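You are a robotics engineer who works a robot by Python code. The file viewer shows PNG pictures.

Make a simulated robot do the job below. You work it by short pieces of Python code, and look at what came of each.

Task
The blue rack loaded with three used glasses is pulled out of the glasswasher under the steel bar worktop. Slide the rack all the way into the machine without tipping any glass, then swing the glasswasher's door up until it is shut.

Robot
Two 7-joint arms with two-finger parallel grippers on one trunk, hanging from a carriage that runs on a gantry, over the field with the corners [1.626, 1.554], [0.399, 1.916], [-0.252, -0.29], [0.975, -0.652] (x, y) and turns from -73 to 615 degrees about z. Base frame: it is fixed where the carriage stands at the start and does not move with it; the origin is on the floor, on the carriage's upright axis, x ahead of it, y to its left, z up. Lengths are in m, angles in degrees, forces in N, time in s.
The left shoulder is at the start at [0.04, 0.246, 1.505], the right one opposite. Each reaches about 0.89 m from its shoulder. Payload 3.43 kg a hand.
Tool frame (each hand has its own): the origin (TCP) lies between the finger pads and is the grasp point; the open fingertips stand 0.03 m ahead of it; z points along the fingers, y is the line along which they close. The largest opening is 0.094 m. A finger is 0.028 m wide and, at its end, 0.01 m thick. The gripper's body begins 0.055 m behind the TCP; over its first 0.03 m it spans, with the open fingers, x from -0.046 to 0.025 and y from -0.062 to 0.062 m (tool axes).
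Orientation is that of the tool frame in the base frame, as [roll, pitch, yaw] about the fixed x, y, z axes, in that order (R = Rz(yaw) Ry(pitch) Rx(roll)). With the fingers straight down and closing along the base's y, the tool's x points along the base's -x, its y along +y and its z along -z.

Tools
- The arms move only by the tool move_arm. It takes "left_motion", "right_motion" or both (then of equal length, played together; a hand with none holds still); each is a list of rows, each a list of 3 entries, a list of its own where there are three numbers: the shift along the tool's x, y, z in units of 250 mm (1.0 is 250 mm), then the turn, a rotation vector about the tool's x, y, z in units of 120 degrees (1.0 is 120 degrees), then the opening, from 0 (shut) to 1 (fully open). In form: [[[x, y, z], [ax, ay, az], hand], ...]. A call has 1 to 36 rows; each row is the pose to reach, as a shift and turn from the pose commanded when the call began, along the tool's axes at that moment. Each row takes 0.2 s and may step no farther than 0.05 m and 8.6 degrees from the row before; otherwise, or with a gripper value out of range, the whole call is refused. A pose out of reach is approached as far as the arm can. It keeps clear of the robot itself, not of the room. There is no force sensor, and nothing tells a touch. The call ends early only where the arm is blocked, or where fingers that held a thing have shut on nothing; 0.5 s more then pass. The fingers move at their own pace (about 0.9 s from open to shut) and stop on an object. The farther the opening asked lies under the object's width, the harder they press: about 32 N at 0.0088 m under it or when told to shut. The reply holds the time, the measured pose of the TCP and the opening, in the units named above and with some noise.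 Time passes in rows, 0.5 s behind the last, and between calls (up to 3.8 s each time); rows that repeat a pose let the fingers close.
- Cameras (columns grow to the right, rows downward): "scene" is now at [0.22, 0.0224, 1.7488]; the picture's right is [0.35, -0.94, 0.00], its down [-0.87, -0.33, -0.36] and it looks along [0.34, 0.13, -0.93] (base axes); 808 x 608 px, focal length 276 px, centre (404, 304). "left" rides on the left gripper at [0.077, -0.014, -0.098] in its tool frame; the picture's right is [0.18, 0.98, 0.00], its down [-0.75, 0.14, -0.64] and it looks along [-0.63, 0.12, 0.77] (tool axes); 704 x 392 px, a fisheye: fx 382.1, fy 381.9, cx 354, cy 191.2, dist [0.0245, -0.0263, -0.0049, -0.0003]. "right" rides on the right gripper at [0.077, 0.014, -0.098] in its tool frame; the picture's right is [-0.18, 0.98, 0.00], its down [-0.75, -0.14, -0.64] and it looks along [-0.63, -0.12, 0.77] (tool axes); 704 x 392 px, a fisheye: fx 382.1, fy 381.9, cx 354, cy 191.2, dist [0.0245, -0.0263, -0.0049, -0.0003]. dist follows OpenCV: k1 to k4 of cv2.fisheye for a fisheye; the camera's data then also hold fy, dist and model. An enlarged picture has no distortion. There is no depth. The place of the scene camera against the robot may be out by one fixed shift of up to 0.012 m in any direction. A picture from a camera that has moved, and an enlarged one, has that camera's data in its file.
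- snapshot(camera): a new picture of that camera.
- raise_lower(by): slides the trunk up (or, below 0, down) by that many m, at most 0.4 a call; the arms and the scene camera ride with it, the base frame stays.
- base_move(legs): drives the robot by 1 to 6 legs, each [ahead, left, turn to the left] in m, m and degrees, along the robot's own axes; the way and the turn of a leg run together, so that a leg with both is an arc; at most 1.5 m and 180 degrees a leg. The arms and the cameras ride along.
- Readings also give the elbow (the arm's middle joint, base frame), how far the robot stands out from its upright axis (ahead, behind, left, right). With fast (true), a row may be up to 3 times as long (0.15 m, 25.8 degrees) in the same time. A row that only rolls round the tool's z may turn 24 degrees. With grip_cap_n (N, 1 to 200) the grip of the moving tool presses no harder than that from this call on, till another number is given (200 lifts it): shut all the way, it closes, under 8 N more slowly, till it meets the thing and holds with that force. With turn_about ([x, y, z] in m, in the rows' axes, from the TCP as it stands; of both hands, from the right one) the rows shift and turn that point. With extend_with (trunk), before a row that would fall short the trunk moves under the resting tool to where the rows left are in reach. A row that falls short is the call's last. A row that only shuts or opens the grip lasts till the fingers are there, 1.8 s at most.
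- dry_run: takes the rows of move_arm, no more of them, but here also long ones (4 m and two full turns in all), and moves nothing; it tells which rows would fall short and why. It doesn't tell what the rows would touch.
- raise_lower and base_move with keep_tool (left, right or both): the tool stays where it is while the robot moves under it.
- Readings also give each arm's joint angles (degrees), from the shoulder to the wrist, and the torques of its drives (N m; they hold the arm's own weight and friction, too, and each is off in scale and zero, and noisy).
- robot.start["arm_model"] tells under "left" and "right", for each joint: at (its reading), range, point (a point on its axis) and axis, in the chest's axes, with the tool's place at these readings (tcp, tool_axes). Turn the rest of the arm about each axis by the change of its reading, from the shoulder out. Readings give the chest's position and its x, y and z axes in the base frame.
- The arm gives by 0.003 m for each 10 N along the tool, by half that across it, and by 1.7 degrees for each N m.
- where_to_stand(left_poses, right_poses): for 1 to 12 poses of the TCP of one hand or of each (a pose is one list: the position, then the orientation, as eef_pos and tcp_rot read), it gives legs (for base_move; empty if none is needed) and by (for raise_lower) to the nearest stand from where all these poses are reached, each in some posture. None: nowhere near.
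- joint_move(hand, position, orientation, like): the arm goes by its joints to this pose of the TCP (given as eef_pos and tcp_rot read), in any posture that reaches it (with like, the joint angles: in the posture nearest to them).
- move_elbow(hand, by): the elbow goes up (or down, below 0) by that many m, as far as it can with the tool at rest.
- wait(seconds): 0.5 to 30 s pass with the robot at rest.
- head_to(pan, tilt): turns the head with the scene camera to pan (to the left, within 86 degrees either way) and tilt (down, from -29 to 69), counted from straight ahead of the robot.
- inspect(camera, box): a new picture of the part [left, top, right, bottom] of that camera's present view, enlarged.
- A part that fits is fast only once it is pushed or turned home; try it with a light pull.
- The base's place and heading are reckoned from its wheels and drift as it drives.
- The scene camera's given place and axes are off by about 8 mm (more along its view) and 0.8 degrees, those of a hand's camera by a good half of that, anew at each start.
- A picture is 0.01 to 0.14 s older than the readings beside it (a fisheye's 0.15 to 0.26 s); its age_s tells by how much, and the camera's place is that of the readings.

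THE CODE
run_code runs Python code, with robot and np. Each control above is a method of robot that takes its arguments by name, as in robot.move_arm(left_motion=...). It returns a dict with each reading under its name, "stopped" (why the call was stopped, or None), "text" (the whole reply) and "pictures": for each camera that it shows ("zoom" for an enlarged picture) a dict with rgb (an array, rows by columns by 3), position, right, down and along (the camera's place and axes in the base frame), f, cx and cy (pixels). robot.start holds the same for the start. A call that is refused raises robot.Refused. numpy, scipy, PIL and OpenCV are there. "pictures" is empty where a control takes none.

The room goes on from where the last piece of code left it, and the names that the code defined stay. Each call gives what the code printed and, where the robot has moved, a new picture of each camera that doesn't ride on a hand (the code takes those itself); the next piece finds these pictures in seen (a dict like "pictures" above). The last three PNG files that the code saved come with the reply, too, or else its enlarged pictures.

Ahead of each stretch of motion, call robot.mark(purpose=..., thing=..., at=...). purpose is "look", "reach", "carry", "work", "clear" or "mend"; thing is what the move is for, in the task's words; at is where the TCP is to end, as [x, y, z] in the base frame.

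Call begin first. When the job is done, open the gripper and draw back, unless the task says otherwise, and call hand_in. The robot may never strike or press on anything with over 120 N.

Request:
begin()

```text
The code runs in /workdir/runs/start0.
clock: 0.0
left_eef_pos: [0.453, 0.0992, 1.0107]
left_tcp_rot: [-180.0, 0.1, -179.9]
left_grip_width: 0.094
left_joint angles: [7.4, -2.6, -19.8, 91.3, 0.8, -99.2, 19.2]
left_joint torques: [12.48, -5.6, 0.32, 11.13, -0.09, -0.03, -0.01]
left_elbow: [0.1151, 0.2197, 1.173]
right_eef_pos: [0.3607, -0.2911, 0.9298]
right_tcp_rot: [180.0, 0.0, 180.0]
right_grip_width: 0.0938
right_joint angles: [-1.2, 12.7, 6.6, 88.3, -83.6, -77.1, 77.0]
right_joint torques: [8.46, 4.56, 2.9, 6.2, -0.06, -0.05, 0.01]
right_elbow: [0.064, -0.3225, 1.1754]
trunk travel left (down, up): [-0.658, 0.123]
robot x, y, heading: [0.0022, -0.0008, -0.1]
stands out: [0.502, 0.094, 0.306, 0.418]
chest position: [-0.0006, 0.0008, 1.5037]
chest axes: [[1.0, 0.0, 0.0], [0.0, 1.0, 0.0], [0.0, 0.0, 1.0]]
head pan, tilt: [20.4, 68.8]
at 0 s; pictures: scene
```

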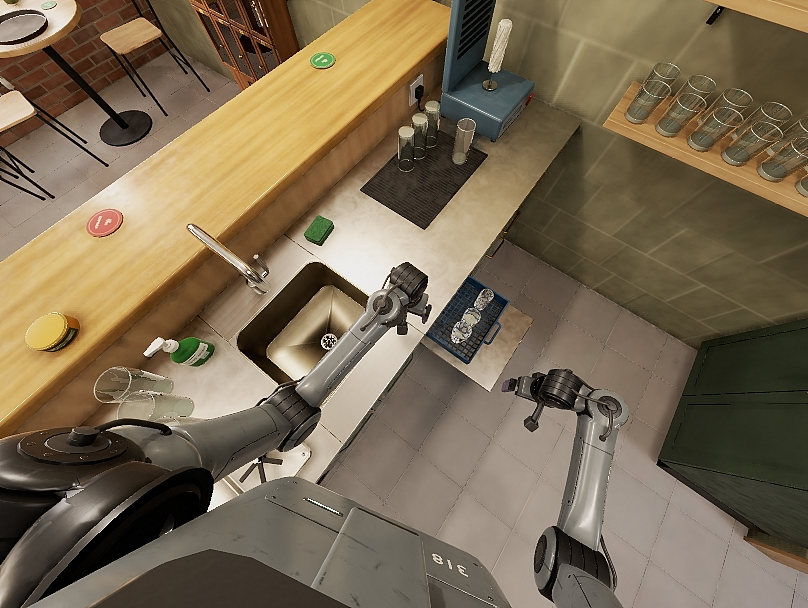

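```python
import numpy as np, json
from PIL import Image
s=robot.start
print({k:v for k,v in s.items() if k not in('pictures','text')})
p=s['pictures']['scene']
print({k:v for k,v in p.items() if k!='rgb'})
z1=robot.inspect(camera='scene',box=[400,220,560,410])
print({k:v for k,v in z1['pictures']['zoom'].items() if k!='rgb'}, z1['pictures']['zoom']['rgb'].shape)
Image.fromarray(z1['pictures']['zoom']['rgb']).save('z1.png')
l=robot.snapshot(camera='left'); r=robot.snapshot(camera='right')
Image.fromarray(l['pictures']['left']['rgb']).save('l.png')
Image.fromarray(r['pictures']['right']['rgb']).save('r.png')
print({k:v for k,v in r['pictures']['right'].items() if k!='rgb'})
```

```text
{'stopped': None, 'clock': 0.0, 'left_eef_pos': [0.453, 0.0992, 1.0107], 'left_tcp_rot': [-180.0, 0.1, -179.9], 'left_grip_width': 0.094, 'left_joint angles': [7.4, -2.6, -19.8, 91.3, 0.8, -99.2, 19.2], 'left_joint torques': [12.48, -5.6, 0.32, 11.13, -0.09, -0.03, -0.01], 'left_elbow': [0.1151, 0.2197, 1.173], 'right_eef_pos': [0.3607, -0.2911, 0.9298], 'right_tcp_rot': [180.0, 0.0, 180.0], 'right_grip_width': 0.0938, 'right_joint angles': [-1.2, 12.7, 6.6, 88.3, -83.6, -77.1, 77.0], 'right_joint torques': [8.46, 4.56, 2.9, 6.2, -0.06, -0.05, 0.01], 'right_elbow': [0.064, -0.3225, 1.1754], 'trunk travel left (down, up)': [-0.658, 0.123], 'robot x, y, heading': [0.0022, -0.0008, -0.1], 'stands out': [0.502, 0.094, 0.306, 0.418], 'chest position': [-0.0006, 0.0008, 1.5037], 'chest axes': [[1.0, 0.0, 0.0], [0.0, 1.0, 0.0], [0.0, 0.0, 1.0]], 'head pan, tilt': [20.4, 68.8], 'arm_model': {'left': {'at': [7.42, -2.56, -19.85, 91.32, 0.78, -99.17, 19.23], 'range': [[-66.0, 170.0], [-23.0, 147.0], [-147.0, 147.0], [2.0, 144.0], [-84.0, 84.0], [-115.0, 115.0], [-172.0, 172.0]], 'point': [[0.04, 0.1732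, 0.0], [0.04, 0.2462, 0.0], [0.0531, 0.2416, -0.1007], [0.1128, 0.2204, -0.3313], [0.3801, 0.1231, -0.3171], [0.4529, 0.0977, -0.3046], [0.4529, 0.0977, -0.3596]], 'axis': [[0.0, -1.0, 0.0], [0.9916, 0.0, 0.1291], [-0.129, 0.0447, 0.9906], [-0.3421, -0.9397, -0.0022], [-0.1505, 0.0525, 0.9872], [-0.3293, -0.9442, 0.0], [0.0, 0.0, 1.0]], 'slides': [False, False, False, False, False, False, False], 'tcp': [0.4529, 0.0977, -0.4946], 'tool_axes': [[-1.0, 0.0, 0.0], [0.0, 1.0, 0.0], [0.0, 0.0, -1.0]]}, 'right': {'at': [-1.18, 12.75, 6.61, 88.26, -83.65, -77.15, 76.99], 'range': [[-66.0, 170.0], [-23.0, 147.0], [-147.0, 147.0], [2.0, 144.0], [-84.0, 84.0], [-115.0, 115.0], [-172.0, 172.0]], 'point': [[0.04, -0.1732, 0.0], [0.04, -0.2462, 0.0], [0.038, -0.2686, -0.0991], [0.0643, -0.3244, -0.3302], [0.3436, -0.3649, -0.3677], [0.3608, -0.2907, -0.3851], [0.3608, -0.2907, -0.4401]], 'axis': [[0.0, -1.0, 0.0], [-0.9998, 0.0, 0.0206], [-0.0201, -0.2206, -0.9751], [-0.1107, -0.9689, 0.2215], [-0.0502, -0.2171, -0.9748], [0.9743, -0.2254, 0.0], [-0.0001, -0.0004, -1.0]], 'slides': [False, False, False, False, False, False, False], 'tcp': [0.3608, -0.2908, -0.5751], 'tool_axes': [[-1.0, 0.0003, 0.0001], [0.0003, 1.0, -0.0004], [-0.0001, -0.0004, -1.0]]}}}
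{'position': array([0.22  , 0.0224, 1.7488]), 'right': array([ 0.3487, -0.9372,  0.    ]), 'down': array([-0.8735, -0.325 , -0.3624]), 'along': array([ 0.3396,  0.1264, -0.932 ]), 'f': 276.1, 'cx': 404.0, 'cy': 304.0, 'age_s': 0.125}
{'position': array([0.22  , 0.0224, 1.7488]), 'right': array([ 0.3487, -0.9372,  0.    ]), 'down': array([-0.8735, -0.325 , -0.3624]), 'along': array([ 0.3396,  0.1264, -0.932 ]), 'f': 883.6, 'cx': 160.8, 'cy': 268.8, 'age_s': 0.125} (608, 808, 3)
{'position': array([ 0.2841, -0.2766,  1.0273]), 'right': array([1.843e-01, 9.829e-01, 5.000e-04]), 'down': array([ 0.7531, -0.1415,  0.6425]), 'along': array([ 0.6315, -0.118 , -0.7663]), 'f': 382.1, 'cx': 354.0, 'cy': 191.2, 'fy': 381.9, 'dist': array([ 0.0245, -0.0263, -0.0049, -0.0003]), 'model': 'fisheye', 'age_s': 0.177}
at 0 s; pictures: z1.png, l.png, r.png
```

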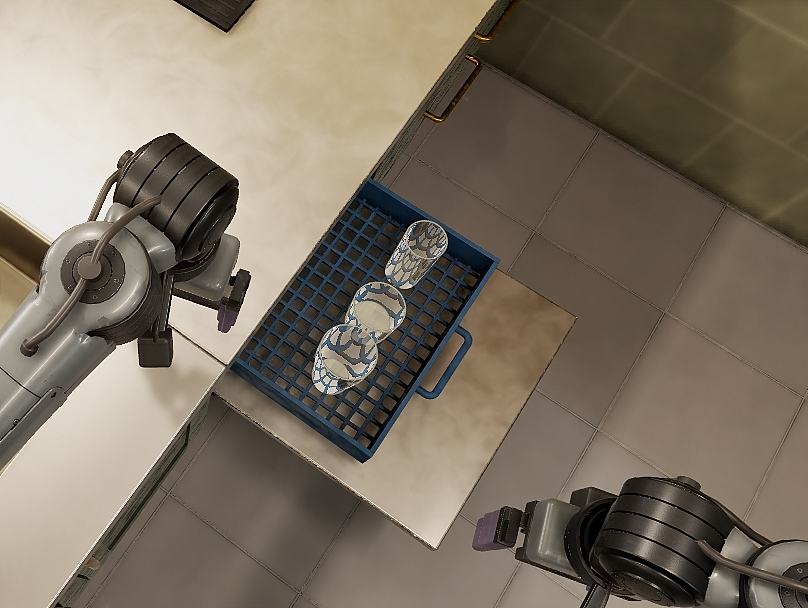

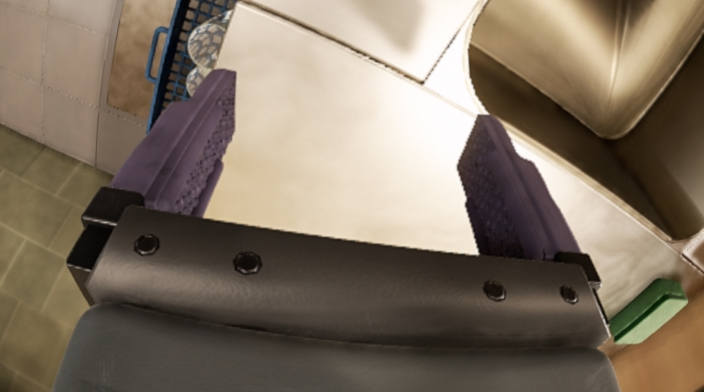

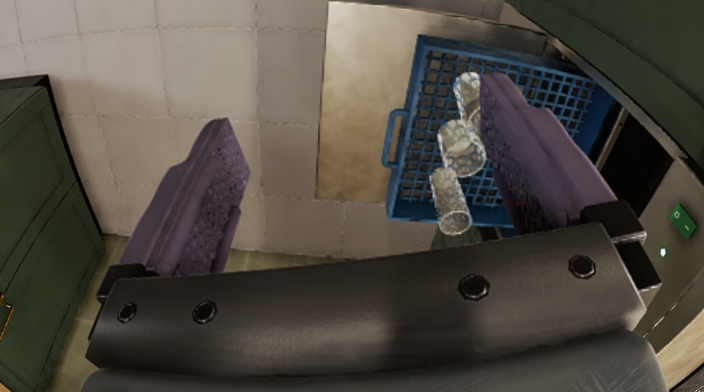

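```python
import cv2
def meta(p): return {k:v for k,v in p.items() if k!='rgb'}
def ray(p,u,v):
    if p.get('model')=='fisheye':
        K=np.array([[p['f'],0,p['cx']],[0,p['fy'],p['cy']],[0,0,1.]])
        x,y=cv2.fisheye.undistortPoints(np.array([[[u,v]]],float),K,np.array(p['dist'],float))[0,0]
    else:
        x=(u-p['cx'])/p['f']; y=(v-p['cy'])/p.get('fy',p['f'])
    d=np.array(p['right'])*x+np.array(p['down'])*y+np.array(p['along'])
    return np.array(p['position'],float), d/np.linalg.norm(d)
def proj(p,P):
    d=np.array(P,float)-p['position']
    c=np.array([d@p['right'],d@p['down'],d@p['along']])
    if p.get('model')=='fisheye':
        K=np.array([[p['f'],0,p['cx']],[0,p['fy'],p['cy']],[0,0,1.]])
        return cv2.fisheye.distortPoints(np.array([[c[:2]/c[2]]]),K,np.array(p['dist'],float))[0,0]
    return np.array([p['cx']+p['f']*c[0]/c[2],p['cy']+p.get('fy',p['f'])*c[1]/c[2]])
def tri(*rays):
    A=np.zeros((3,3));b=np.zeros(3)
    for o,d in rays:
        M=np.eye(3)-np.outer(d,d);A+=M;b+=M@o
    P=np.linalg.solve(A,b)
    return P,[float(np.linalg.norm(np.cross(P-o,d))) for o,d in rays]
def onz(r,z):
    o,d=r; return o+d*(z-o[2])/d[2]
def zoom(cam,box,name):
    z=robot.inspect(camera=cam,box=box)['pictures']['zoom']
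    Image.fromarray(z['rgb']).save(name); return z
np.set_printoptions(precision=4,suppress=True)
zs0=zoom('scene',[415,265,555,400],'a.png')
zr0=zoom('right',[290,0,560,260],'b.png')
zr1=zoom('right',[480,0,704,330],'c.png')
print(meta(zs0),meta(zr0),meta(zr1),zr0['rgb'].shape)
```

```text
{'position': array([0.22  , 0.0224, 1.7488]), 'right': array([ 0.3487, -0.9372,  0.    ]), 'down': array([-0.8735, -0.325 , -0.3624]), 'along': array([ 0.3396,  0.1264, -0.932 ]), 'f': 1243.7, 'cx': 39.2, 'cy': 175.6, 'age_s': 0.125} {'position': array([ 0.2841, -0.2766,  1.0273]), 'right': array([0.1843, 0.9829, 0.0005]), 'down': array([ 0.7531, -0.1415,  0.6425]), 'along': array([ 0.6315, -0.118 , -0.7663]), 'f': 835.5, 'cx': 153.6, 'cy': 523.4, 'age_s': 0.177} {'position': array([ 0.2841, -0.2766,  1.0273]), 'right': array([0.1843, 0.9829, 0.0005]), 'down': array([ 0.7531, -0.1415,  0.6425]), 'along': array([ 0.6315, -0.118 , -0.7663]), 'f': 497.7, 'cx': -120.4, 'cy': 423.2, 'age_s': 0.177} (704, 704, 3)
at 0 s; pictures: a.png, b.png, c.png
```

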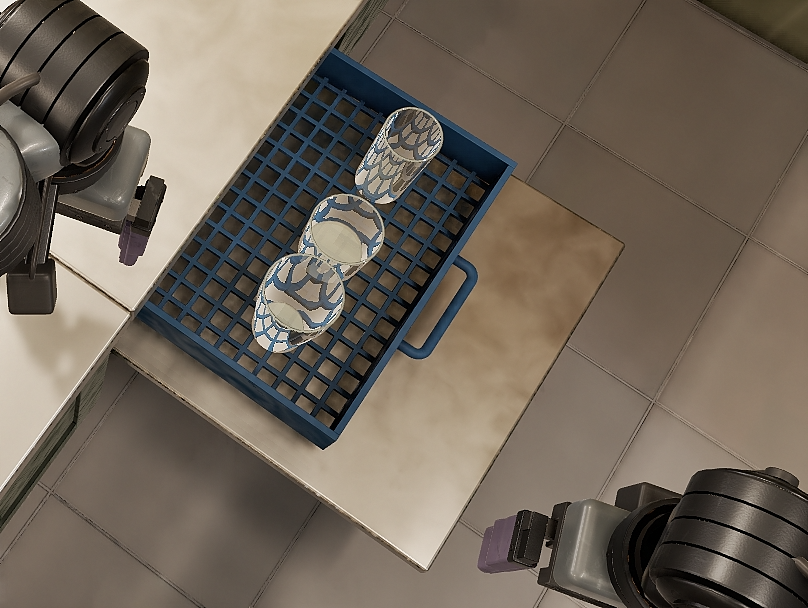

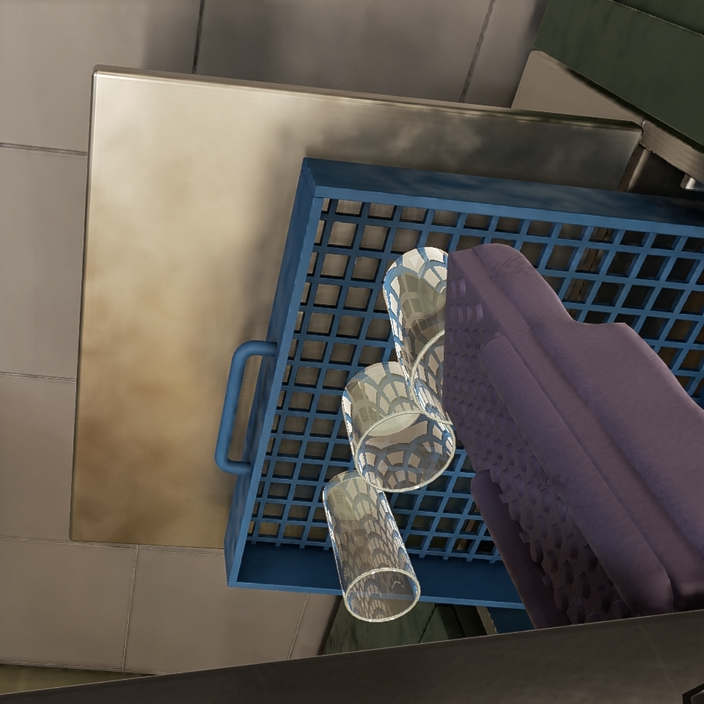

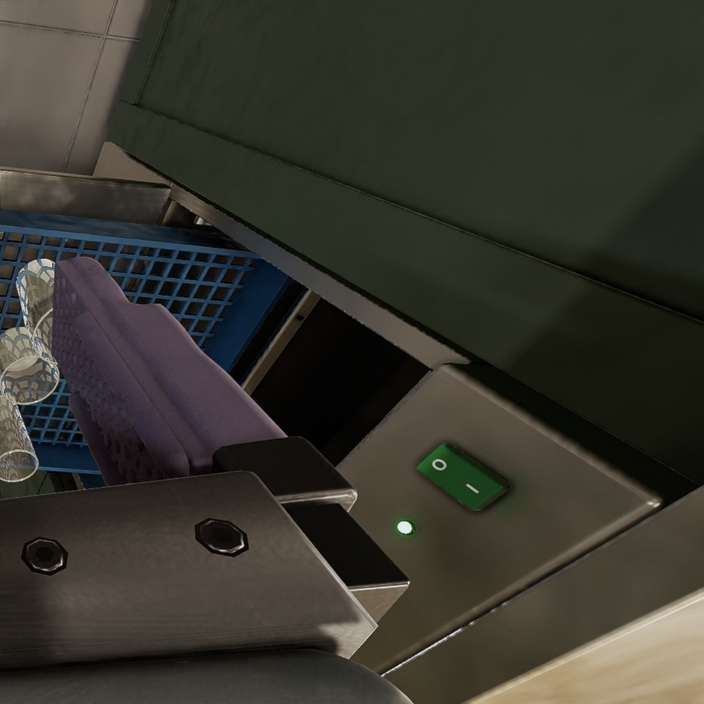

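```python
pairs={'door near tip':((427,570),(95,68)),'door far tip':((624,244),(71,540)),
'rack near top':((333,440),(316,188)),'rack far top':((516,163),(228,586)),
'rack near bot':((325,449),(303,158)),
'handle near':((422,354),(242,350)),'handle far':((473,273),(222,463)),
'handle root near':((401,345),(275,349)),'handle root far':((455,259),(249,469)),
'glass far top':((413,134),(381,595)),'glass mid top':((347,229),(405,452)),
}
P={}
for k,(a,b) in pairs.items():
    P[k],e=tri(ray(zs0,*a),ray(zr0,*b)); print(k,P[k],np.round(e,4))
for n,uv in [('hinge near',(641,127))]:
    for z in (0.25,0.3,0.35): print(n,onz(ray(zr0,*uv),z))
```

```text
door near tip [ 0.4437 -0.354   0.2699] [0.0183 0.0183]
door far tip [ 0.9441 -0.5056  0.2356] [0. 0.]
rack near top [ 0.5317 -0.1971  0.3669] [0.0125 0.0125]
rack far top [ 0.938  -0.3174  0.363 ] [0.0032 0.0032]
rack near bot [ 0.5279 -0.1996  0.3138] [0.0156 0.0156]
handle near [ 0.6757 -0.2711  0.3308] [0.0099 0.0099]
handle far [ 0.7948 -0.305   0.3332] [0.0064 0.0064]
handle root near [ 0.6708 -0.242   0.3493] [0.0105 0.0105]
handle root far [ 0.7997 -0.2787  0.3439] [0.0065 0.0065]
glass far top [ 0.8739 -0.1732  0.4704] [0.0061 0.0061]
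glass mid top [ 0.7605 -0.1396  0.411 ] [0.0096 0.0096]
hinge near [0.5612 0.1027 0.25  ]
hinge near [0.5434 0.0783 0.3   ]
hinge near [0.5255 0.0539 0.35  ]
at 0 s; pictures: none, as the robot has not moved
```

```python
ang=np.arctan2(-0.652+0.29,0.975+0.252); print(np.degrees(ang))
U=np.array([np.cos(ang),np.sin(ang),0]);N=np.array([-np.sin(ang),np.cos(ang),0]);Z=np.array([0,0,1.])
RM=np.stack([U,N,Z],1)
def room(P): return RM.T@np.array(P)
def base(p): return RM@np.array(p,float)
for k in P: print(k,room(P[k]))
p0=robot.start['pictures']['scene']
for n,uv in [('wall base a',(505,239)),('wall base b',(697,350)),('cab base',(657,463))]:
    print(n,room(onz(ray(p0,*uv),0)))
zs1=zoom('scene',[480,200,808,608],'a.png')
zr2=zoom('right',[0,0,340,330],'b.png')
zl0=zoom('left',[40,0,260,200],'c.png')
```

```text
-16.437562723899028
door near tip [ 0.5257 -0.214   0.2699]
door far tip [ 1.0486 -0.2178  0.2356]
rack near top [ 0.5658 -0.0386  0.3669]
rack far top [ 0.9894 -0.039   0.363 ]
rack near bot [ 0.5628 -0.042   0.3138]
handle near [ 0.7248 -0.0688  0.3308]
handle far [ 0.8487 -0.0677  0.3332]
handle root near [ 0.7118 -0.0423  0.3493]
handle root far [ 0.8459 -0.041   0.3439]
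glass far top [0.8872 0.0811 0.4704]
glass mid top [0.7689 0.0813 0.411 ]
wall base a [1.6193 0.1998 0.    ]
wall base b [ 1.6181 -1.1939  0.    ]
cab base [ 0.8331 -1.2007  0.    ]
at 0 s; pictures: a.png, b.png, c.png
```

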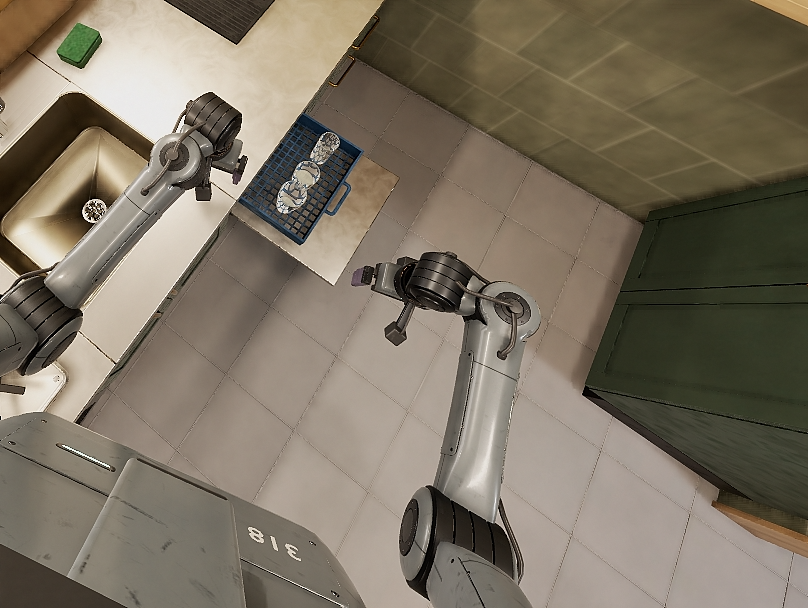

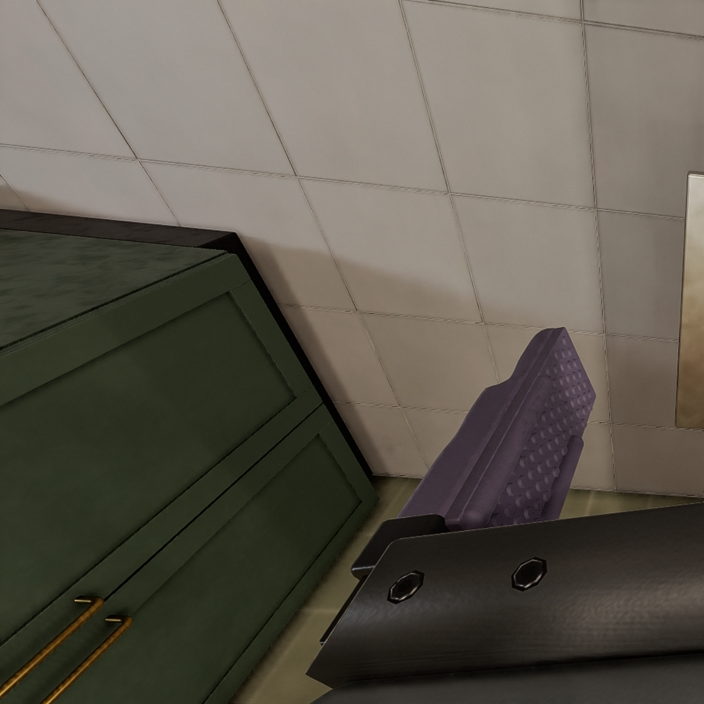

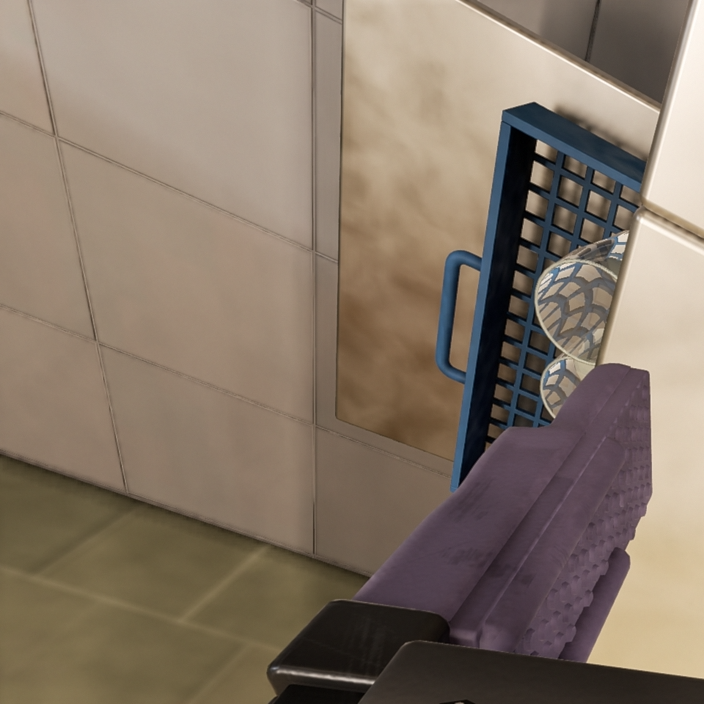

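```python
fl={'zs1':[(441,175),(506,216),(576,258),(409,231),(270,305),(225,374),(294,430),(407,412),(367,493),(601,448),(572,537),(690,510)],
'zs0':[(565,123),(654,401),(50,491),(394,18)],
'zr2':[(137,159),(297,177),(450,193),(597,209),(583,21),(358,312),(482,323),(605,335),(401,406)],
'zl0':[(56,137),(314,252),(98,342),(314,425),(313,5)]}
for k,v in fl.items():
    for uv in v: print(k,uv,room(onz(ray(globals()[k],*uv),0)))
```

```text
zs1 (441, 175) [ 1.3025 -0.4076  0.    ]
zs1 (506, 216) [ 1.2985 -0.7127  0.    ]
zs1 (576, 258) [ 1.3032 -1.0142  0.    ]
zs1 (409, 231) [ 0.989  -0.4076  0.    ]
zs1 (270, 305) [ 0.3877 -0.0984  0.    ]
zs1 (225, 374) [ 0.0814 -0.0983  0.    ]
zs1 (294, 430) [ 0.0852 -0.4037  0.    ]
zs1 (407, 412) [ 0.3814 -0.7053  0.    ]
zs1 (367, 493) [ 0.0794 -0.7053  0.    ]
zs1 (601, 448) [ 0.6962 -1.3105  0.    ]
zs1 (572, 537) [ 0.3852 -1.3132 -0.    ]
zs1 (690, 510) [ 0.699  -1.6108  0.    ]
zs0 (565, 123) [ 1.3017 -0.102   0.    ]
zs0 (654, 401) [ 0.9956 -0.4062  0.    ]
zs0 (50, 491) [0.3857 0.201  0.    ]
zs0 (394, 18) [1.3011 0.2019 0.    ]
zr2 (137, 159) [ 0.6512 -1.3313  0.    ]
zr2 (297, 177) [ 0.653  -1.0281  0.    ]
zr2 (450, 193) [ 0.6525 -0.7239  0.    ]
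zr2 (597, 209) [ 0.6532 -0.4194  0.    ]
zr2 (583, 21) [ 0.3494 -0.421   0.    ]
zr2 (358, 312) [ 0.957  -1.0282  0.    ]
zr2 (482, 323) [ 0.9571 -0.7288  0.    ]
zr2 (605, 335) [ 0.9603 -0.4214  0.    ]
zr2 (401, 406) [ 1.2568 -1.0269  0.    ]
zl0 (56, 137) [ 0.9371 -0.7161  0.    ]
zl0 (314, 252) [ 0.939  -0.4172  0.    ]
zl0 (98, 342) [ 1.2331 -0.7138  0.    ]
zl0 (314, 425) [ 1.2359 -0.4177  0.    ]
zl0 (313, 5) [ 0.6379 -0.4176  0.    ]
at 0 s; pictures: none, as the robot has not moved
```

```python
from scipy.optimize import least_squares
from scipy.spatial.transform import Rotation as Rot
def corr(p,c):
    q=dict(p); R=np.stack([p['right'],p['down'],p['along']],1)
    R2=R@Rot.from_rotvec(c[3:]).as_matrix()
    q['position']=np.array(p['position'])+R@c[:3]; q['right'],q['down'],q['along']=R2.T
    return q
camof={'zs0':0,'zs1':0,'zr0':1,'zr1':1,'zr2':1,'zl0':2}
obs=[]
for k,v in fl.items():
    for uv in v:
        q=room(onz(ray(globals()[k],*uv),0)); obs.append((k,uv,('t',round((q[0]-0.97)/.3),round((q[1]+.41)/.3))))
names={'door near tip':'dn','door far tip':'df','rack near top':'rn','rack far top':'rf','rack near bot':'rb','handle near':'hn','handle far':'hf'}
for k,n in names.items():
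    obs+= [('zs0',pairs[k][0],n),('zr0',pairs[k][1],n)]
obs+=[('zl0',(336,418),'df'),('zl0',(503,110),'rn'),('zl0',(452,490),'rf'),('zl0',(534,102),'rb'),('zl0',(455,259),'hn'),('zl0',(444,364),'hf'),('zr0',(641,127),'hinge')]
def pts(x):
    t0u,t0n,ts,uc,dw,dn_,dz,rw,rn_,rz,rbz,hw,hn_,hz,hin=x
    return dict(dn=[uc-dw,dn_,dz],df=[uc+dw,dn_,dz],rn=[uc-rw,rn_,rz],rf=[uc+rw,rn_,rz],rb=[uc-rw,rn_,rbz],hn=[uc-hw,hn_,hz],hf=[uc+hw,hn_,hz],hinge=[uc-dw,hin,dz])
def res(x):
    C=x[:18].reshape(3,6); g=x[18:]; D=pts(g); r=[]
    for k,uv,n in obs:
        Q=[g[0]+n[1]*g[2],g[1]+n[2]*g[2],0] if isinstance(n,tuple) else D[n]
        r+=list((proj(corr(globals()[k],C[camof[k]]),base(Q))-uv)/1.5)
    r+=list(C[0,:3]/.009)+list(C[0,3:]/np.radians(.7))
    for i in(1,2): r+=list(C[i,:3]/.004)+list(C[i,3:]/np.radians(.5))
    return np.array(r)
x0=np.r_[np.zeros(18),.97,-.41,.3,.78,.26,-.21,.27,.21,-.04,.36,.3,.06,-.07,.33,.24]
sol=least_squares(res,x0); sd=np.sqrt(np.diag(np.linalg.inv(sol.jac.T@sol.jac)))
C=sol.x[:18].reshape(3,6)
print(np.c_[C[:,:3],np.degrees(C[:,3:])]); print(np.sqrt(np.mean(sol.fun**2)))
for n,v,e in zip('t0u,t0n,ts,uc,dw,dn,dz,rw,rn,rz,rbz,hw,hn,hz,hin'.split(','),sol.x[18:],sd[18:]): print(n,round(v,4),round(e,4))
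print(np.round(sol.fun,1))
```

```text
[[ 0.0015  0.015  -0.0068 -0.7423 -0.2419  0.246 ]
 [ 0.0007 -0.0004  0.0036  0.103  -0.0763 -0.013 ]
 [ 0.0009  0.0023 -0.0011 -0.3807 -0.187  -0.3234]]
0.615072858667194
t0u 0.9543 0.0057
t0n -0.422 0.0047
ts 0.3025 0.0012
uc 0.7254 0.0046
dw 0.2318 0.0016
dn -0.2143 0.0041
dz 0.3357 0.0049
rw 0.193 0.0014
rn -0.0528 0.0035
rz 0.4298 0.0044
rbz 0.366 0.0051
hw 0.0555 0.0007
hn -0.0797 0.0036
hz 0.4164 0.0044
hin 0.2069 0.0042
[-0.3 -0.1 -0.2 -0.7 -0.1  0.1  0.1 -1.   0.4  0.6  0.8  0.1 -0.   0.2
  0.7 -0.8  0.6 -1.1  0.   1.  -0.5 -1.2  0.2  1.8 -0.3 -0.1 -0.5 -0.1
  0.1  0.3 -0.5 -0.5  0.5  0.7 -0.1 -0.1 -0.4  0.1 -0.8 -0.3 -0.5 -0.1
 -0.2 -0.2  0.9 -0.1 -0.2 -0.9 -0.2  0.6 -0.2 -0.3  0.1 -0.5 -0.5  0.3
  0.7  0.2 -0.   0.3 -1.3  1.2 -0.6 -0.1  0.6 -0.5 -0.3 -0.2  1.9 -0.3
  0.2 -1.1  0.5  0.4  0.3 -0.6 -1.2 -0.5  0.5  0.2 -0.2 -0.3  0.6  0.7
 -0.   0.9 -0.  -0.5  0.9  0.4  0.1  0.3 -0.6  0.3 -0.  -0.1  0.3 -1.1
 -0.6  0.7 -0.2  1.6  0.2  1.7 -0.8 -1.1 -0.3  0.4  0.2 -0.1  0.9  0.2
 -0.2 -0.   0.2  0.6 -0.3 -0.8 -0.4 -0.6]
at 0 s; pictures: none, as the robot has not moved
```

```python
def rr(p,cam,u,v):
    o,d=ray(corr(p,C[cam]),u,v); return room(o),room(d)
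def on(r,ax,val):
    o,d=r; return o+d*(val-o[ax])/d[ax]
for n,uv in [('panel low near',(441,365)),('panel top near',(660,503)),('plinth near',(105,142)),('hinge',(170,187)),('frame top',(470,364))]:
    print(n,on(rr(zr1,1,*uv),0,0.4936))
print('panel low edge',on(rr(zr1,1,338,465),1,0.18))
print('switch',on(rr(zr1,1,463,478),1,0.175))
print('rack back top',on(rr(zr1,1,290,280),2,0.43),on(rr(zr1,1,232,380),2,0.43))
print('rack back bottom',on(rr(zr1,1,256,260),2,0.372),on(rr(zr1,1,205,350),2,0.372))
print('worktop seam',tri(rr(zs0,0,132,312),rr(zl0,2,641,210)))
print('worktop edge',on(rr(zs0,0,365,0),2,.9),on(rr(zs0,0,0,495),2,.9))
for k in ['glass far top','glass mid top','handle root near','handle root far']:
    print(k,tri(rr(zs0,0,*pairs[k][0]),rr(zr0,1,*pairs[k][1])))
print('handle mid',tri(rr(zs0,0,450,316),rr(zr0,1,230,409),rr(zl0,2,447,314)))
# wall shelf
print('shelf back corner',on(rr(p0,0,633,81),0,1.57))
zs2=zoom('scene',[150,400,560,608],'a.png')
zs3=zoom('scene',[380,300,460,400],'b.png')
zr3=zoom('right',[480,0,640,130],'c.png')
```

```text
panel low near [0.4936 0.1975 0.751 ]
panel top near [0.4936 0.199  0.8685]
plinth near [0.4936 0.2284 0.0342]
hinge [0.4936 0.2112 0.3271]
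frame top [0.4936 0.2231 0.7459]
panel low edge [0.5773 0.18   0.7609]
switch [0.5276 0.175  0.8221]
rack back top [0.5618 0.3539 0.43  ] [0.7136 0.3657 0.43  ]
rack back bottom [0.5603 0.3435 0.372 ] [0.7004 0.3479 0.372 ]
worktop seam (array([0.3975, 0.1517, 0.9172]), [0.0004039100355085079, 0.0004039100355085725])
worktop edge [0.7092 0.1514 0.9   ] [0.2468 0.1517 0.9   ]
glass far top (array([0.8363, 0.0607, 0.5139]), [0.0003644046652365626, 0.00036440466523637833])
glass mid top (array([0.7245, 0.0607, 0.4603]), [2.4266157636734013e-05, 2.426615763690814e-05])
handle root near (array([ 0.6616, -0.056 ,  0.4243]), [0.000178908271414826, 0.00017890827141491696])
handle root far (array([ 0.7834, -0.0548,  0.4192]), [0.0003544052470954873, 0.00035440524709544726])
handle mid (array([ 0.725 , -0.0819,  0.417 ]), [0.0015027141144724713, 0.0004649146570745012, 0.0013375954399185387])
shelf back corner [1.57   0.0721 1.093 ]
at 0 s; pictures: a.png, b.png, c.png
```

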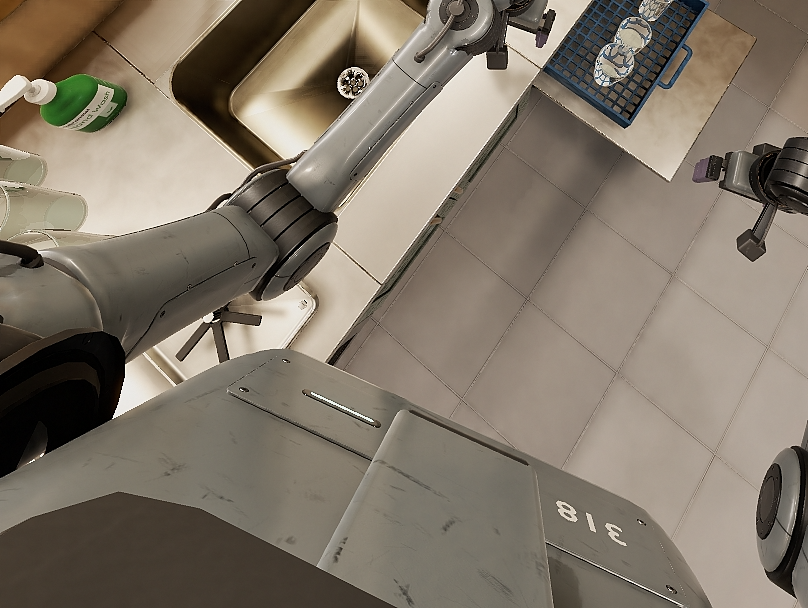

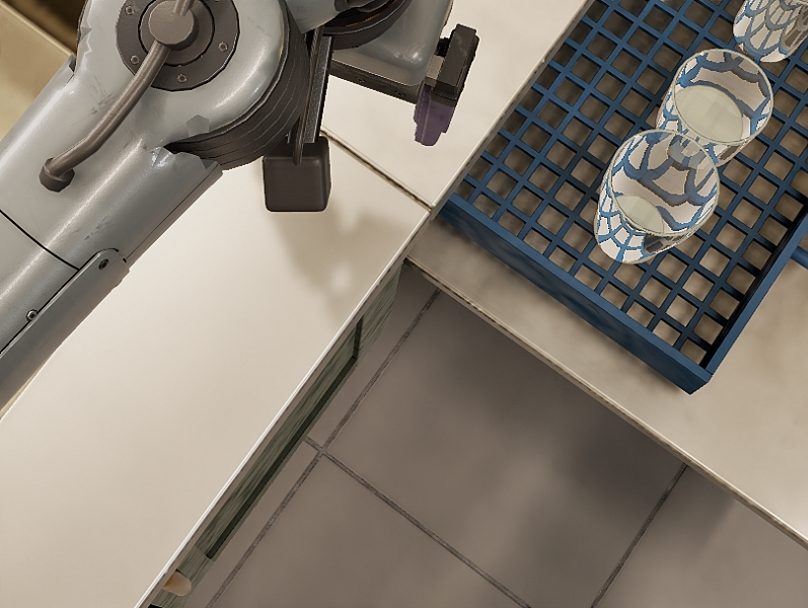

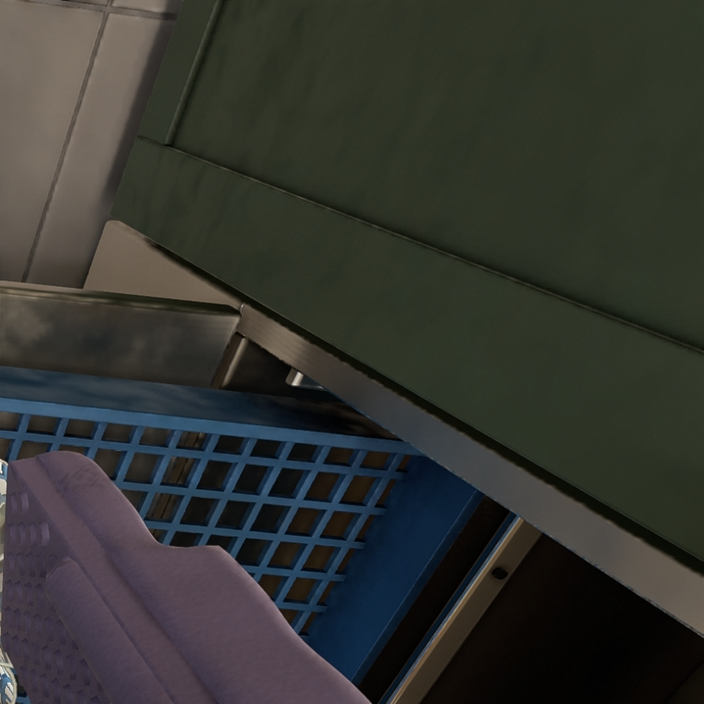

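```python
AM=robot.start['arm_model']
def fk(side,q):
    m=AM[side]; R=np.eye(3); t=np.zeros(3); ps=[];ax=[]
    for i in range(7):
        p=np.array(m['point'][i]);a=np.array(m['axis'][i]);a=a/np.linalg.norm(a)
        ps.append(R@p+t);ax.append(R@a)
        Ri=Rot.from_rotvec(a*np.radians(q[i]-m['at'][i])).as_matrix()
        t=t+R@(p-Ri@p);R=R@Ri
    return R@np.array(m['tcp'])+t,R@np.array(m['tool_axes']).T,np.array(ps),np.array(ax)
def ik(side,q,p,R,it=40):
    q=np.array(q,float);rg=np.array(AM[side]['range'])
    for _ in range(it):
        pp,RR,ps,ax=fk(side,q)
        e=np.r_[p-pp,0.3*Rot.from_matrix(R@RR.T).as_rotvec()]
        J=np.vstack([np.cross(ax,pp-ps).T,0.3*ax.T])
        Ji=J.T@np.linalg.inv(J@J.T+1e-4*np.eye(6))
        g=np.clip(rg[:,0]+20-q,0,None)-np.clip(q-rg[:,1]+20,0,None)
        if np.linalg.norm(e)<2e-4 and _>3: break
        dq=np.degrees(Ji@e)+(np.eye(7)-Ji@J)@g*0.3
        q=np.clip(q+np.clip(dq,-8,8),rg[:,0],rg[:,1])
    return q,np.linalg.norm(e)
def Rtool(psi,phi,roll):
    # room axes: fingers at azimuth psi from u, phi below level; roll 0: tool x below/behind; 
    ps,ph=np.radians([psi,phi]); z=np.array([np.cos(ps)*np.cos(ph),np.sin(ps)*np.cos(ph),-np.sin(ph)])
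    y=np.array([-np.sin(ps),np.cos(ps),0]); x=np.cross(y,z)
    return np.stack([x,y,z],1)@Rot.from_euler('z',roll,degrees=True).as_matrix()
print(Rtool(90,35,90))
def interp(a,b,n):
    rv=Rot.from_matrix(a[1].T@b[1]).as_rotvec()
    return [(a[0]+(b[0]-a[0])*s,a[1]@Rot.from_rotvec(rv*s).as_matrix()) for s in np.linspace(0,1,n+1)[1:]]
def doorpose(th,uu,R,rad=0.375,off=0.035):
    t=np.radians(th); tip=np.array([uu,0.207,0.336])+rad*np.array([0,-np.cos(t),np.sin(t)])+off*np.array([0,-np.sin(t),-np.cos(t)])
    return (tip-0.025*R[:,2],R)
def plan(phi,roll,uu,psi0,psi1,droll):
    Rr=Rtool(90,phi,roll); h=np.array([.725,-.082,.417])-0.015*Rr[:,2]
    K=[(h-0.08*Rr[:,2],Rr),(h,Rr),(h+[0,.16,0],Rr),(h+[0,.32,0],Rr)]
    R0=Rtool(psi0,0,droll); d0=doorpose(-4,uu,R0)
    K+=[(d0[0]-0.1*R0[:,2]+[0,0,.15],R0),(d0[0]-0.1*R0[:,2],R0),d0]
    K+=[doorpose(th,uu,Rtool(psi0+(psi1-psi0)*th/90,0,droll)) for th in (15,30,45,60,75,90)]
    return K
def sim(side,cu,cn,hd,zs,K,show=False):
    Rc=Rot.from_euler('z',hd,degrees=True).as_matrix(); c=np.array([cu,cn,zs])
    q=np.array(AM[side]['at']);rg=np.array(AM[side]['range']); cur=fk(side,q)[:2]; mm=1e9;me=0
    for k in K:
        kk=(Rc.T@(k[0]-c),Rc.T@k[1])
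        for p,R in interp(cur,kk,6):
            q,e=ik(side,q,p,R); me=max(me,e); mm=min(mm,np.min(np.minimum(q-rg[:,0],rg[:,1]-q)))
        cur=kk
        if show:
            ps=fk(side,q)[2]; print(np.round(k[0],2),np.round(q),'elb',np.round(Rc@ps[3]+c,2),'w5',np.round(Rc@ps[4]+c,2),round(e,3))
    return round(mm,1),round(me,4)
for name,a,K in [('A',('left',.38,-.34,16.4,.9),plan(45,90,.535,45,75,90)),('A0',('left',.3,-.34,16.4,.87),plan(45,90,.535,30,70,0)),
   ('face',('left',.82,-.34,90,.92),plan(35,90,.535,90,90,90)),('mid',('left',.68,-.34,60,.9),plan(35,90,.535,70,80,90)),
   ('R45',('right',.3,-.34,45,.9),plan(35,90,.535,90,90,90))]:
    print(name);print(sim(*a,K,show=True))
```

```text
[[-1.     -0.      0.    ]
 [-0.      0.5736  0.8192]
 [-0.      0.8192 -0.5736]]
A
[ 0.72 -0.15  0.48] [  29.   13.  -70.   98.   -1. -115.   42.] elb [ 0.5  -0.    0.61] w5 [ 0.68 -0.22  0.62] 0.098
[ 0.72 -0.09  0.43] [  27.   19.  -70.   94.    0. -115.   42.] elb [0.48 0.03 0.61] w5 [ 0.67 -0.17  0.57] 0.027
[0.72 0.07 0.43] [  22.   36.  -57.   98.    0. -107.   30.] elb [0.42 0.11 0.64] w5 [ 0.66 -0.02  0.57] 0.0
[0.72 0.23 0.43] [ 16.  43. -38.  90.  -1. -90.  17.] elb [0.38 0.14 0.65] w5 [0.65 0.11 0.58] 0.0
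[ 0.45 -0.25  0.42] [  18.   -7. -139.   85.  -10. -115.   75.] elb [ 0.45 -0.13  0.58] w5 [ 0.32 -0.36  0.48] 0.298
[ 0.45 -0.25  0.27] [  -3.  -21. -138.   14.  -31. -115.  103.] elb [ 0.35 -0.24  0.59] w5 [ 0.35 -0.37  0.34] 0.032
[ 0.52 -0.18  0.27] [   4.  -21. -128.    6.  -62. -115.  131.] elb [ 0.39 -0.23  0.59] w5 [ 0.44 -0.32  0.33] 0.011
[ 0.52 -0.18  0.4 ] [  -1.  -23. -102.    2.  -84. -115.  172.] elb [ 0.38 -0.25  0.6 ] w5 [ 0.41 -0.34  0.33] 0.236
[ 0.52 -0.16  0.49] [  19.  -23.  -83.    2.  -84. -115.  172.] elb [ 0.49 -0.22  0.62] w5 [ 0.6  -0.28  0.36] 0.297
[ 0.52 -0.1   0.58] [ 106.   84.  147.    2.  -84. -115.  172.] elb [0.28 0.24 0.88] w5 [0.23 0.52 0.91] 0.988
[ 0.52 -0.03  0.64] [ 106.   84.  147.    2.  -84. -115.  172.] elb [0.28 0.24 0.88] w5 [0.23 0.52 0.91] 0.908
[0.53 0.05 0.69] [ 106.   84.  147.    2.  -84. -115.  172.] elb [0.28 0.24 0.88] w5 [0.23 0.52 0.91] 0.836
[0.53 0.15 0.71] [ 106.   84.  147.    2.  -84. -115.  172.] elb [0.28 0.24 0.88] w5 [0.23 0.52 0.91] 0.777
(np.float64(0.0), np.float64(1.0272))
A0
[ 0.72 -0.15  0.48] [  37.    6.  -66.   86.   -1. -115.   35.] elb [ 0.47 -0.03  0.6 ] w5 [ 0.67 -0.23  0.61] 0.078
[ 0.72 -0.09  0.43] [  34.   12.  -66.   83.    0. -115.   34.] elb [0.45 0.   0.6 ] w5 [ 0.67 -0.17  0.56] 0.015
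[0.72 0.07 0.43] [  31.   27.  -54.   87.   -1. -107.   25.] elb [0.4  0.08 0.61] w5 [ 0.66 -0.03  0.57] 0.0
[0.72 0.23 0.43] [ 28.  35. -41.  79.  -4. -91.  14.] elb [0.37 0.12 0.63] w5 [0.65 0.11 0.57] 0.0
[ 0.43 -0.23  0.42] [  35.   -6. -147.  102.  -11. -115.  162.] elb [ 0.45 -0.1   0.58] w5 [ 0.28 -0.3   0.48] 0.276
[ 0.43 -0.23  0.27] [  22.  -10. -147.   59.  -13. -115.  172.] elb [ 0.39 -0.14  0.55] w5 [ 0.32 -0.31  0.34] 0.106
[ 0.51 -0.18  0.27] [  34.   -6. -147.   64.  -13. -115.  172.] elb [ 0.44 -0.1   0.58] w5 [ 0.4  -0.26  0.35] 0.062
[ 0.51 -0.18  0.4 ] [  46.    0. -144.   96.   -8. -115.  160.] elb [ 0.49 -0.05  0.61] w5 [ 0.38 -0.25  0.45] 0.179
[ 0.52 -0.15  0.49] [  50.    6. -136.  118.   -7. -115.  153.] elb [ 0.5  -0.01  0.64] w5 [ 0.38 -0.25  0.54] 0.281
[ 0.52 -0.1   0.58] [  56.    9. -130.  140.   -8. -115.  152.] elb [0.52 0.01 0.66] w5 [ 0.36 -0.23  0.65] 0.403
[ 0.52 -0.03  0.64] [  67.   23. -128.  144.   -7. -115.  147.] elb [0.52 0.09 0.73] w5 [ 0.42 -0.17  0.67] 0.347
[0.52 0.05 0.69] [  81.   51. -128.  144.   -8. -115.  138.] elb [0.42 0.21 0.82] w5 [ 0.46 -0.05  0.7 ] 0.198
[0.53 0.15 0.71] [  93.   75. -128.  144.  -17. -115.  136.] elb [0.29 0.25 0.86] w5 [0.45 0.04 0.75] 0.083
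(np.float64(0.0), np.float64(0.4256))
face
[ 0.72 -0.16  0.47] [  48.   18. -134.  126.  -34. -115.   73.] elb [ 0.49 -0.07  0.68] w5 [ 0.71 -0.25  0.61] 0.049
[ 0.72 -0.09  0.43] [  53.   17. -132.  116.  -42. -110.   82.] elb [ 0.5  -0.05  0.7 ] w5 [ 0.71 -0.19  0.58] 0.0
[0.72 0.07 0.43] [  73.    9. -138.  105.  -50.  -83.   97.] elb [0.54 0.02 0.8 ] w5 [ 0.73 -0.05  0.6 ] 0.0
[0.72 0.23 0.43] [  81.    8. -144.   85.  -18.  -58.   69.] elb [0.54 0.03 0.84] w5 [0.7  0.07 0.61] 0.0
[ 0.54 -0.29  0.42] [  17.   22. -147.   94.  -33. -115.  114.] elb [ 0.46 -0.23  0.61] w5 [ 0.6  -0.44  0.47] 0.321
[ 0.54 -0.29  0.27] [  -9.    1. -147.   10.  -56. -115.  147.] elb [ 0.59 -0.38  0.59] w5 [ 0.59 -0.44  0.31] 0.078
[ 0.54 -0.19  0.27] [   0.   -0. -147.   10.  -73. -115.  161.] elb [ 0.59 -0.33  0.58] w5 [ 0.6  -0.34  0.3 ] 0.055
[ 0.54 -0.19  0.4 ] [ -66.  -23. -106.    2.  -84. -115.  172.] elb [ 0.73 -0.58  0.81] w5 [ 0.83 -0.82  0.69] 0.845
[ 0.54 -0.16  0.49] [ -66.  -23. -113.    2.  -84. -115.  172.] elb [ 0.73 -0.58  0.81] w5 [ 0.83 -0.82  0.69] 0.826
[ 0.54 -0.11  0.58] [   6.  -23. -100.    2.  -84. -115.  172.] elb [ 0.73 -0.27  0.62] w5 [ 0.83 -0.24  0.35] 0.458
[ 0.54 -0.04  0.64] [  25.  -23.  -58.    2.  -84. -115.  172.] elb [ 0.73 -0.16  0.66] w5 [ 0.82 -0.05  0.41] 0.693
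[0.54 0.05 0.69] [  20.  -23. -129.    2.  -84. -115.  172.] elb [ 0.73 -0.21  0.63] w5 [ 0.82 -0.11  0.38] 0.402
[0.54 0.15 0.71] [  60.  -23.  -51.    2.  -84. -115.  172.] elb [ 0.73 -0.03  0.79] w5 [0.82 0.2  0.64] 0.663
(np.float64(0.0), np.float64(1.0798))
mid
[ 0.72 -0.16  0.47] [  38.    8. -122.  118.   -2. -115.   55.] elb [ 0.57 -0.    0.62] w5 [ 0.69 -0.25  0.59] 0.143
[ 0.72 -0.09  0.43] [  44.   15. -124.  113.   -0. -115.   55.] elb [0.54 0.04 0.65] w5 [ 0.69 -0.19  0.55] 0.054
[0.72 0.07 0.43] [  55.   31. -119.  112.   -1. -104.   46.] elb [0.47 0.1  0.71] w5 [ 0.67 -0.04  0.57] 0.0
[0.72 0.23 0.43] [  57.   40. -108.   99.   -4.  -82.   36.] elb [0.43 0.11 0.74] w5 [0.66 0.09 0.58] 0.0
[ 0.49 -0.28  0.42] [   1.    7. -147.   87.  -20. -115.   99.] elb [ 0.46 -0.19  0.56] w5 [ 0.47 -0.47  0.49] 0.37
[ 0.49 -0.28  0.27] [ -18.   -9. -147.    8.  -38. -115.  124.] elb [ 0.48 -0.33  0.59] w5 [ 0.48 -0.44  0.33] 0.074
[ 0.53 -0.19  0.27] [ -13.  -13. -142.    2.  -69. -115.  153.] elb [ 0.52 -0.31  0.59] w5 [ 0.54 -0.38  0.31] 0.072
[ 0.53 -0.19  0.4 ] [ -32.  -23. -118.    2.  -84. -115.  172.] elb [ 0.54 -0.41  0.65] w5 [ 0.55 -0.58  0.42] 0.385
[ 0.53 -0.16  0.49] [ -42.  -23.  -82.    2.  -84. -115.  172.] elb [ 0.53 -0.43  0.67] w5 [ 0.51 -0.64  0.48] 0.694
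[ 0.53 -0.11  0.58] [ -25.  -23.  -90.    2.  -84. -115.  172.] elb [ 0.56 -0.37  0.63] w5 [ 0.59 -0.52  0.38] 0.579
[ 0.53 -0.04  0.64] [   3.  -23.  -91.    2.  -84. -115.  172.] elb [ 0.63 -0.25  0.6 ] w5 [ 0.72 -0.28  0.33] 0.498
[0.53 0.05 0.69] [  24.  -23.  -92.    2.  -84. -115.  172.] elb [ 0.69 -0.16  0.63] w5 [ 0.82 -0.11  0.38] 0.491
[0.53 0.15 0.71] [  29.  -23.  -97.    2.  -84. -115.  172.] elb [ 0.7  -0.14  0.64] w5 [ 0.84 -0.07  0.4 ] 0.493
(np.float64(0.0), np.float64(0.6938))
R45
[ 0.72 -0.16  0.47] [  11.  -23.   35.  112.   84. -108.  -78.] elb [ 0.48 -0.34  0.59] w5 [ 0.76 -0.31  0.64] 0.139
[ 0.72 -0.09  0.43] [ 29. -23.  56. 107.  84. -94. -94.] elb [ 0.55 -0.29  0.63] w5 [ 0.82 -0.34  0.67] 0.301
[0.72 0.07 0.43] [ 11. -20.  13.  75. -35. -45.  62.] elb [ 0.49 -0.34  0.59] w5 [ 0.7  -0.16  0.53] 0.0
[0.72 0.23 0.43] [ 50. -21.  25.  12. -12. -21.  41.] elb [ 0.61 -0.22  0.71] w5 [ 0.7  -0.    0.56] 0.0
[ 0.54 -0.29  0.42] [-47.   7.   7. 101. -54.  30.  69.] elb [ 0.37 -0.67  0.65] w5 [ 0.55 -0.55  0.46] 0.0
[ 0.54 -0.29  0.27] [-22.  13. -10.  54. -54.  52.  52.] elb [ 0.48 -0.61  0.58] w5 [ 0.57 -0.53  0.32] 0.0
[ 0.54 -0.19  0.27] [-15.   6. -11.  52. -49.  44.  54.] elb [ 0.48 -0.55  0.57] w5 [ 0.57 -0.44  0.32] 0.0
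[ 0.54 -0.19  0.4 ] [-35.   0.   1.  92. -51.  22.  66.] elb [ 0.39 -0.61  0.6 ] w5 [ 0.55 -0.45  0.43] 0.0
[ 0.54 -0.16  0.49] [-40.  -4.   0. 113. -49.  10.  75.] elb [ 0.35 -0.61  0.62] w5 [ 0.54 -0.43  0.51] 0.0
[ 0.54 -0.11  0.58] [-37.  -5.  -8. 125. -41.  -4.  82.] elb [ 0.35 -0.59  0.61] w5 [ 0.53 -0.38  0.57] 0.0
[ 0.54 -0.04  0.64] [-26.  -6. -19. 127. -31. -18.  85.] elb [ 0.38 -0.54  0.59] w5 [ 0.53 -0.3   0.62] 0.0
[0.54 0.05 0.69] [ -9.  -7. -30. 119. -17. -27.  87.] elb [ 0.44 -0.46  0.57] w5 [ 0.53 -0.21  0.65] 0.0
[0.54 0.15 0.71] [ 10.  -8. -39. 104.  -6. -27.  93.] elb [ 0.51 -0.38  0.58] w5 [ 0.54 -0.11  0.68] 0.0
(np.float64(0.0), np.float64(0.4758))
at 0 s; pictures: none, as the robot has not moved
```

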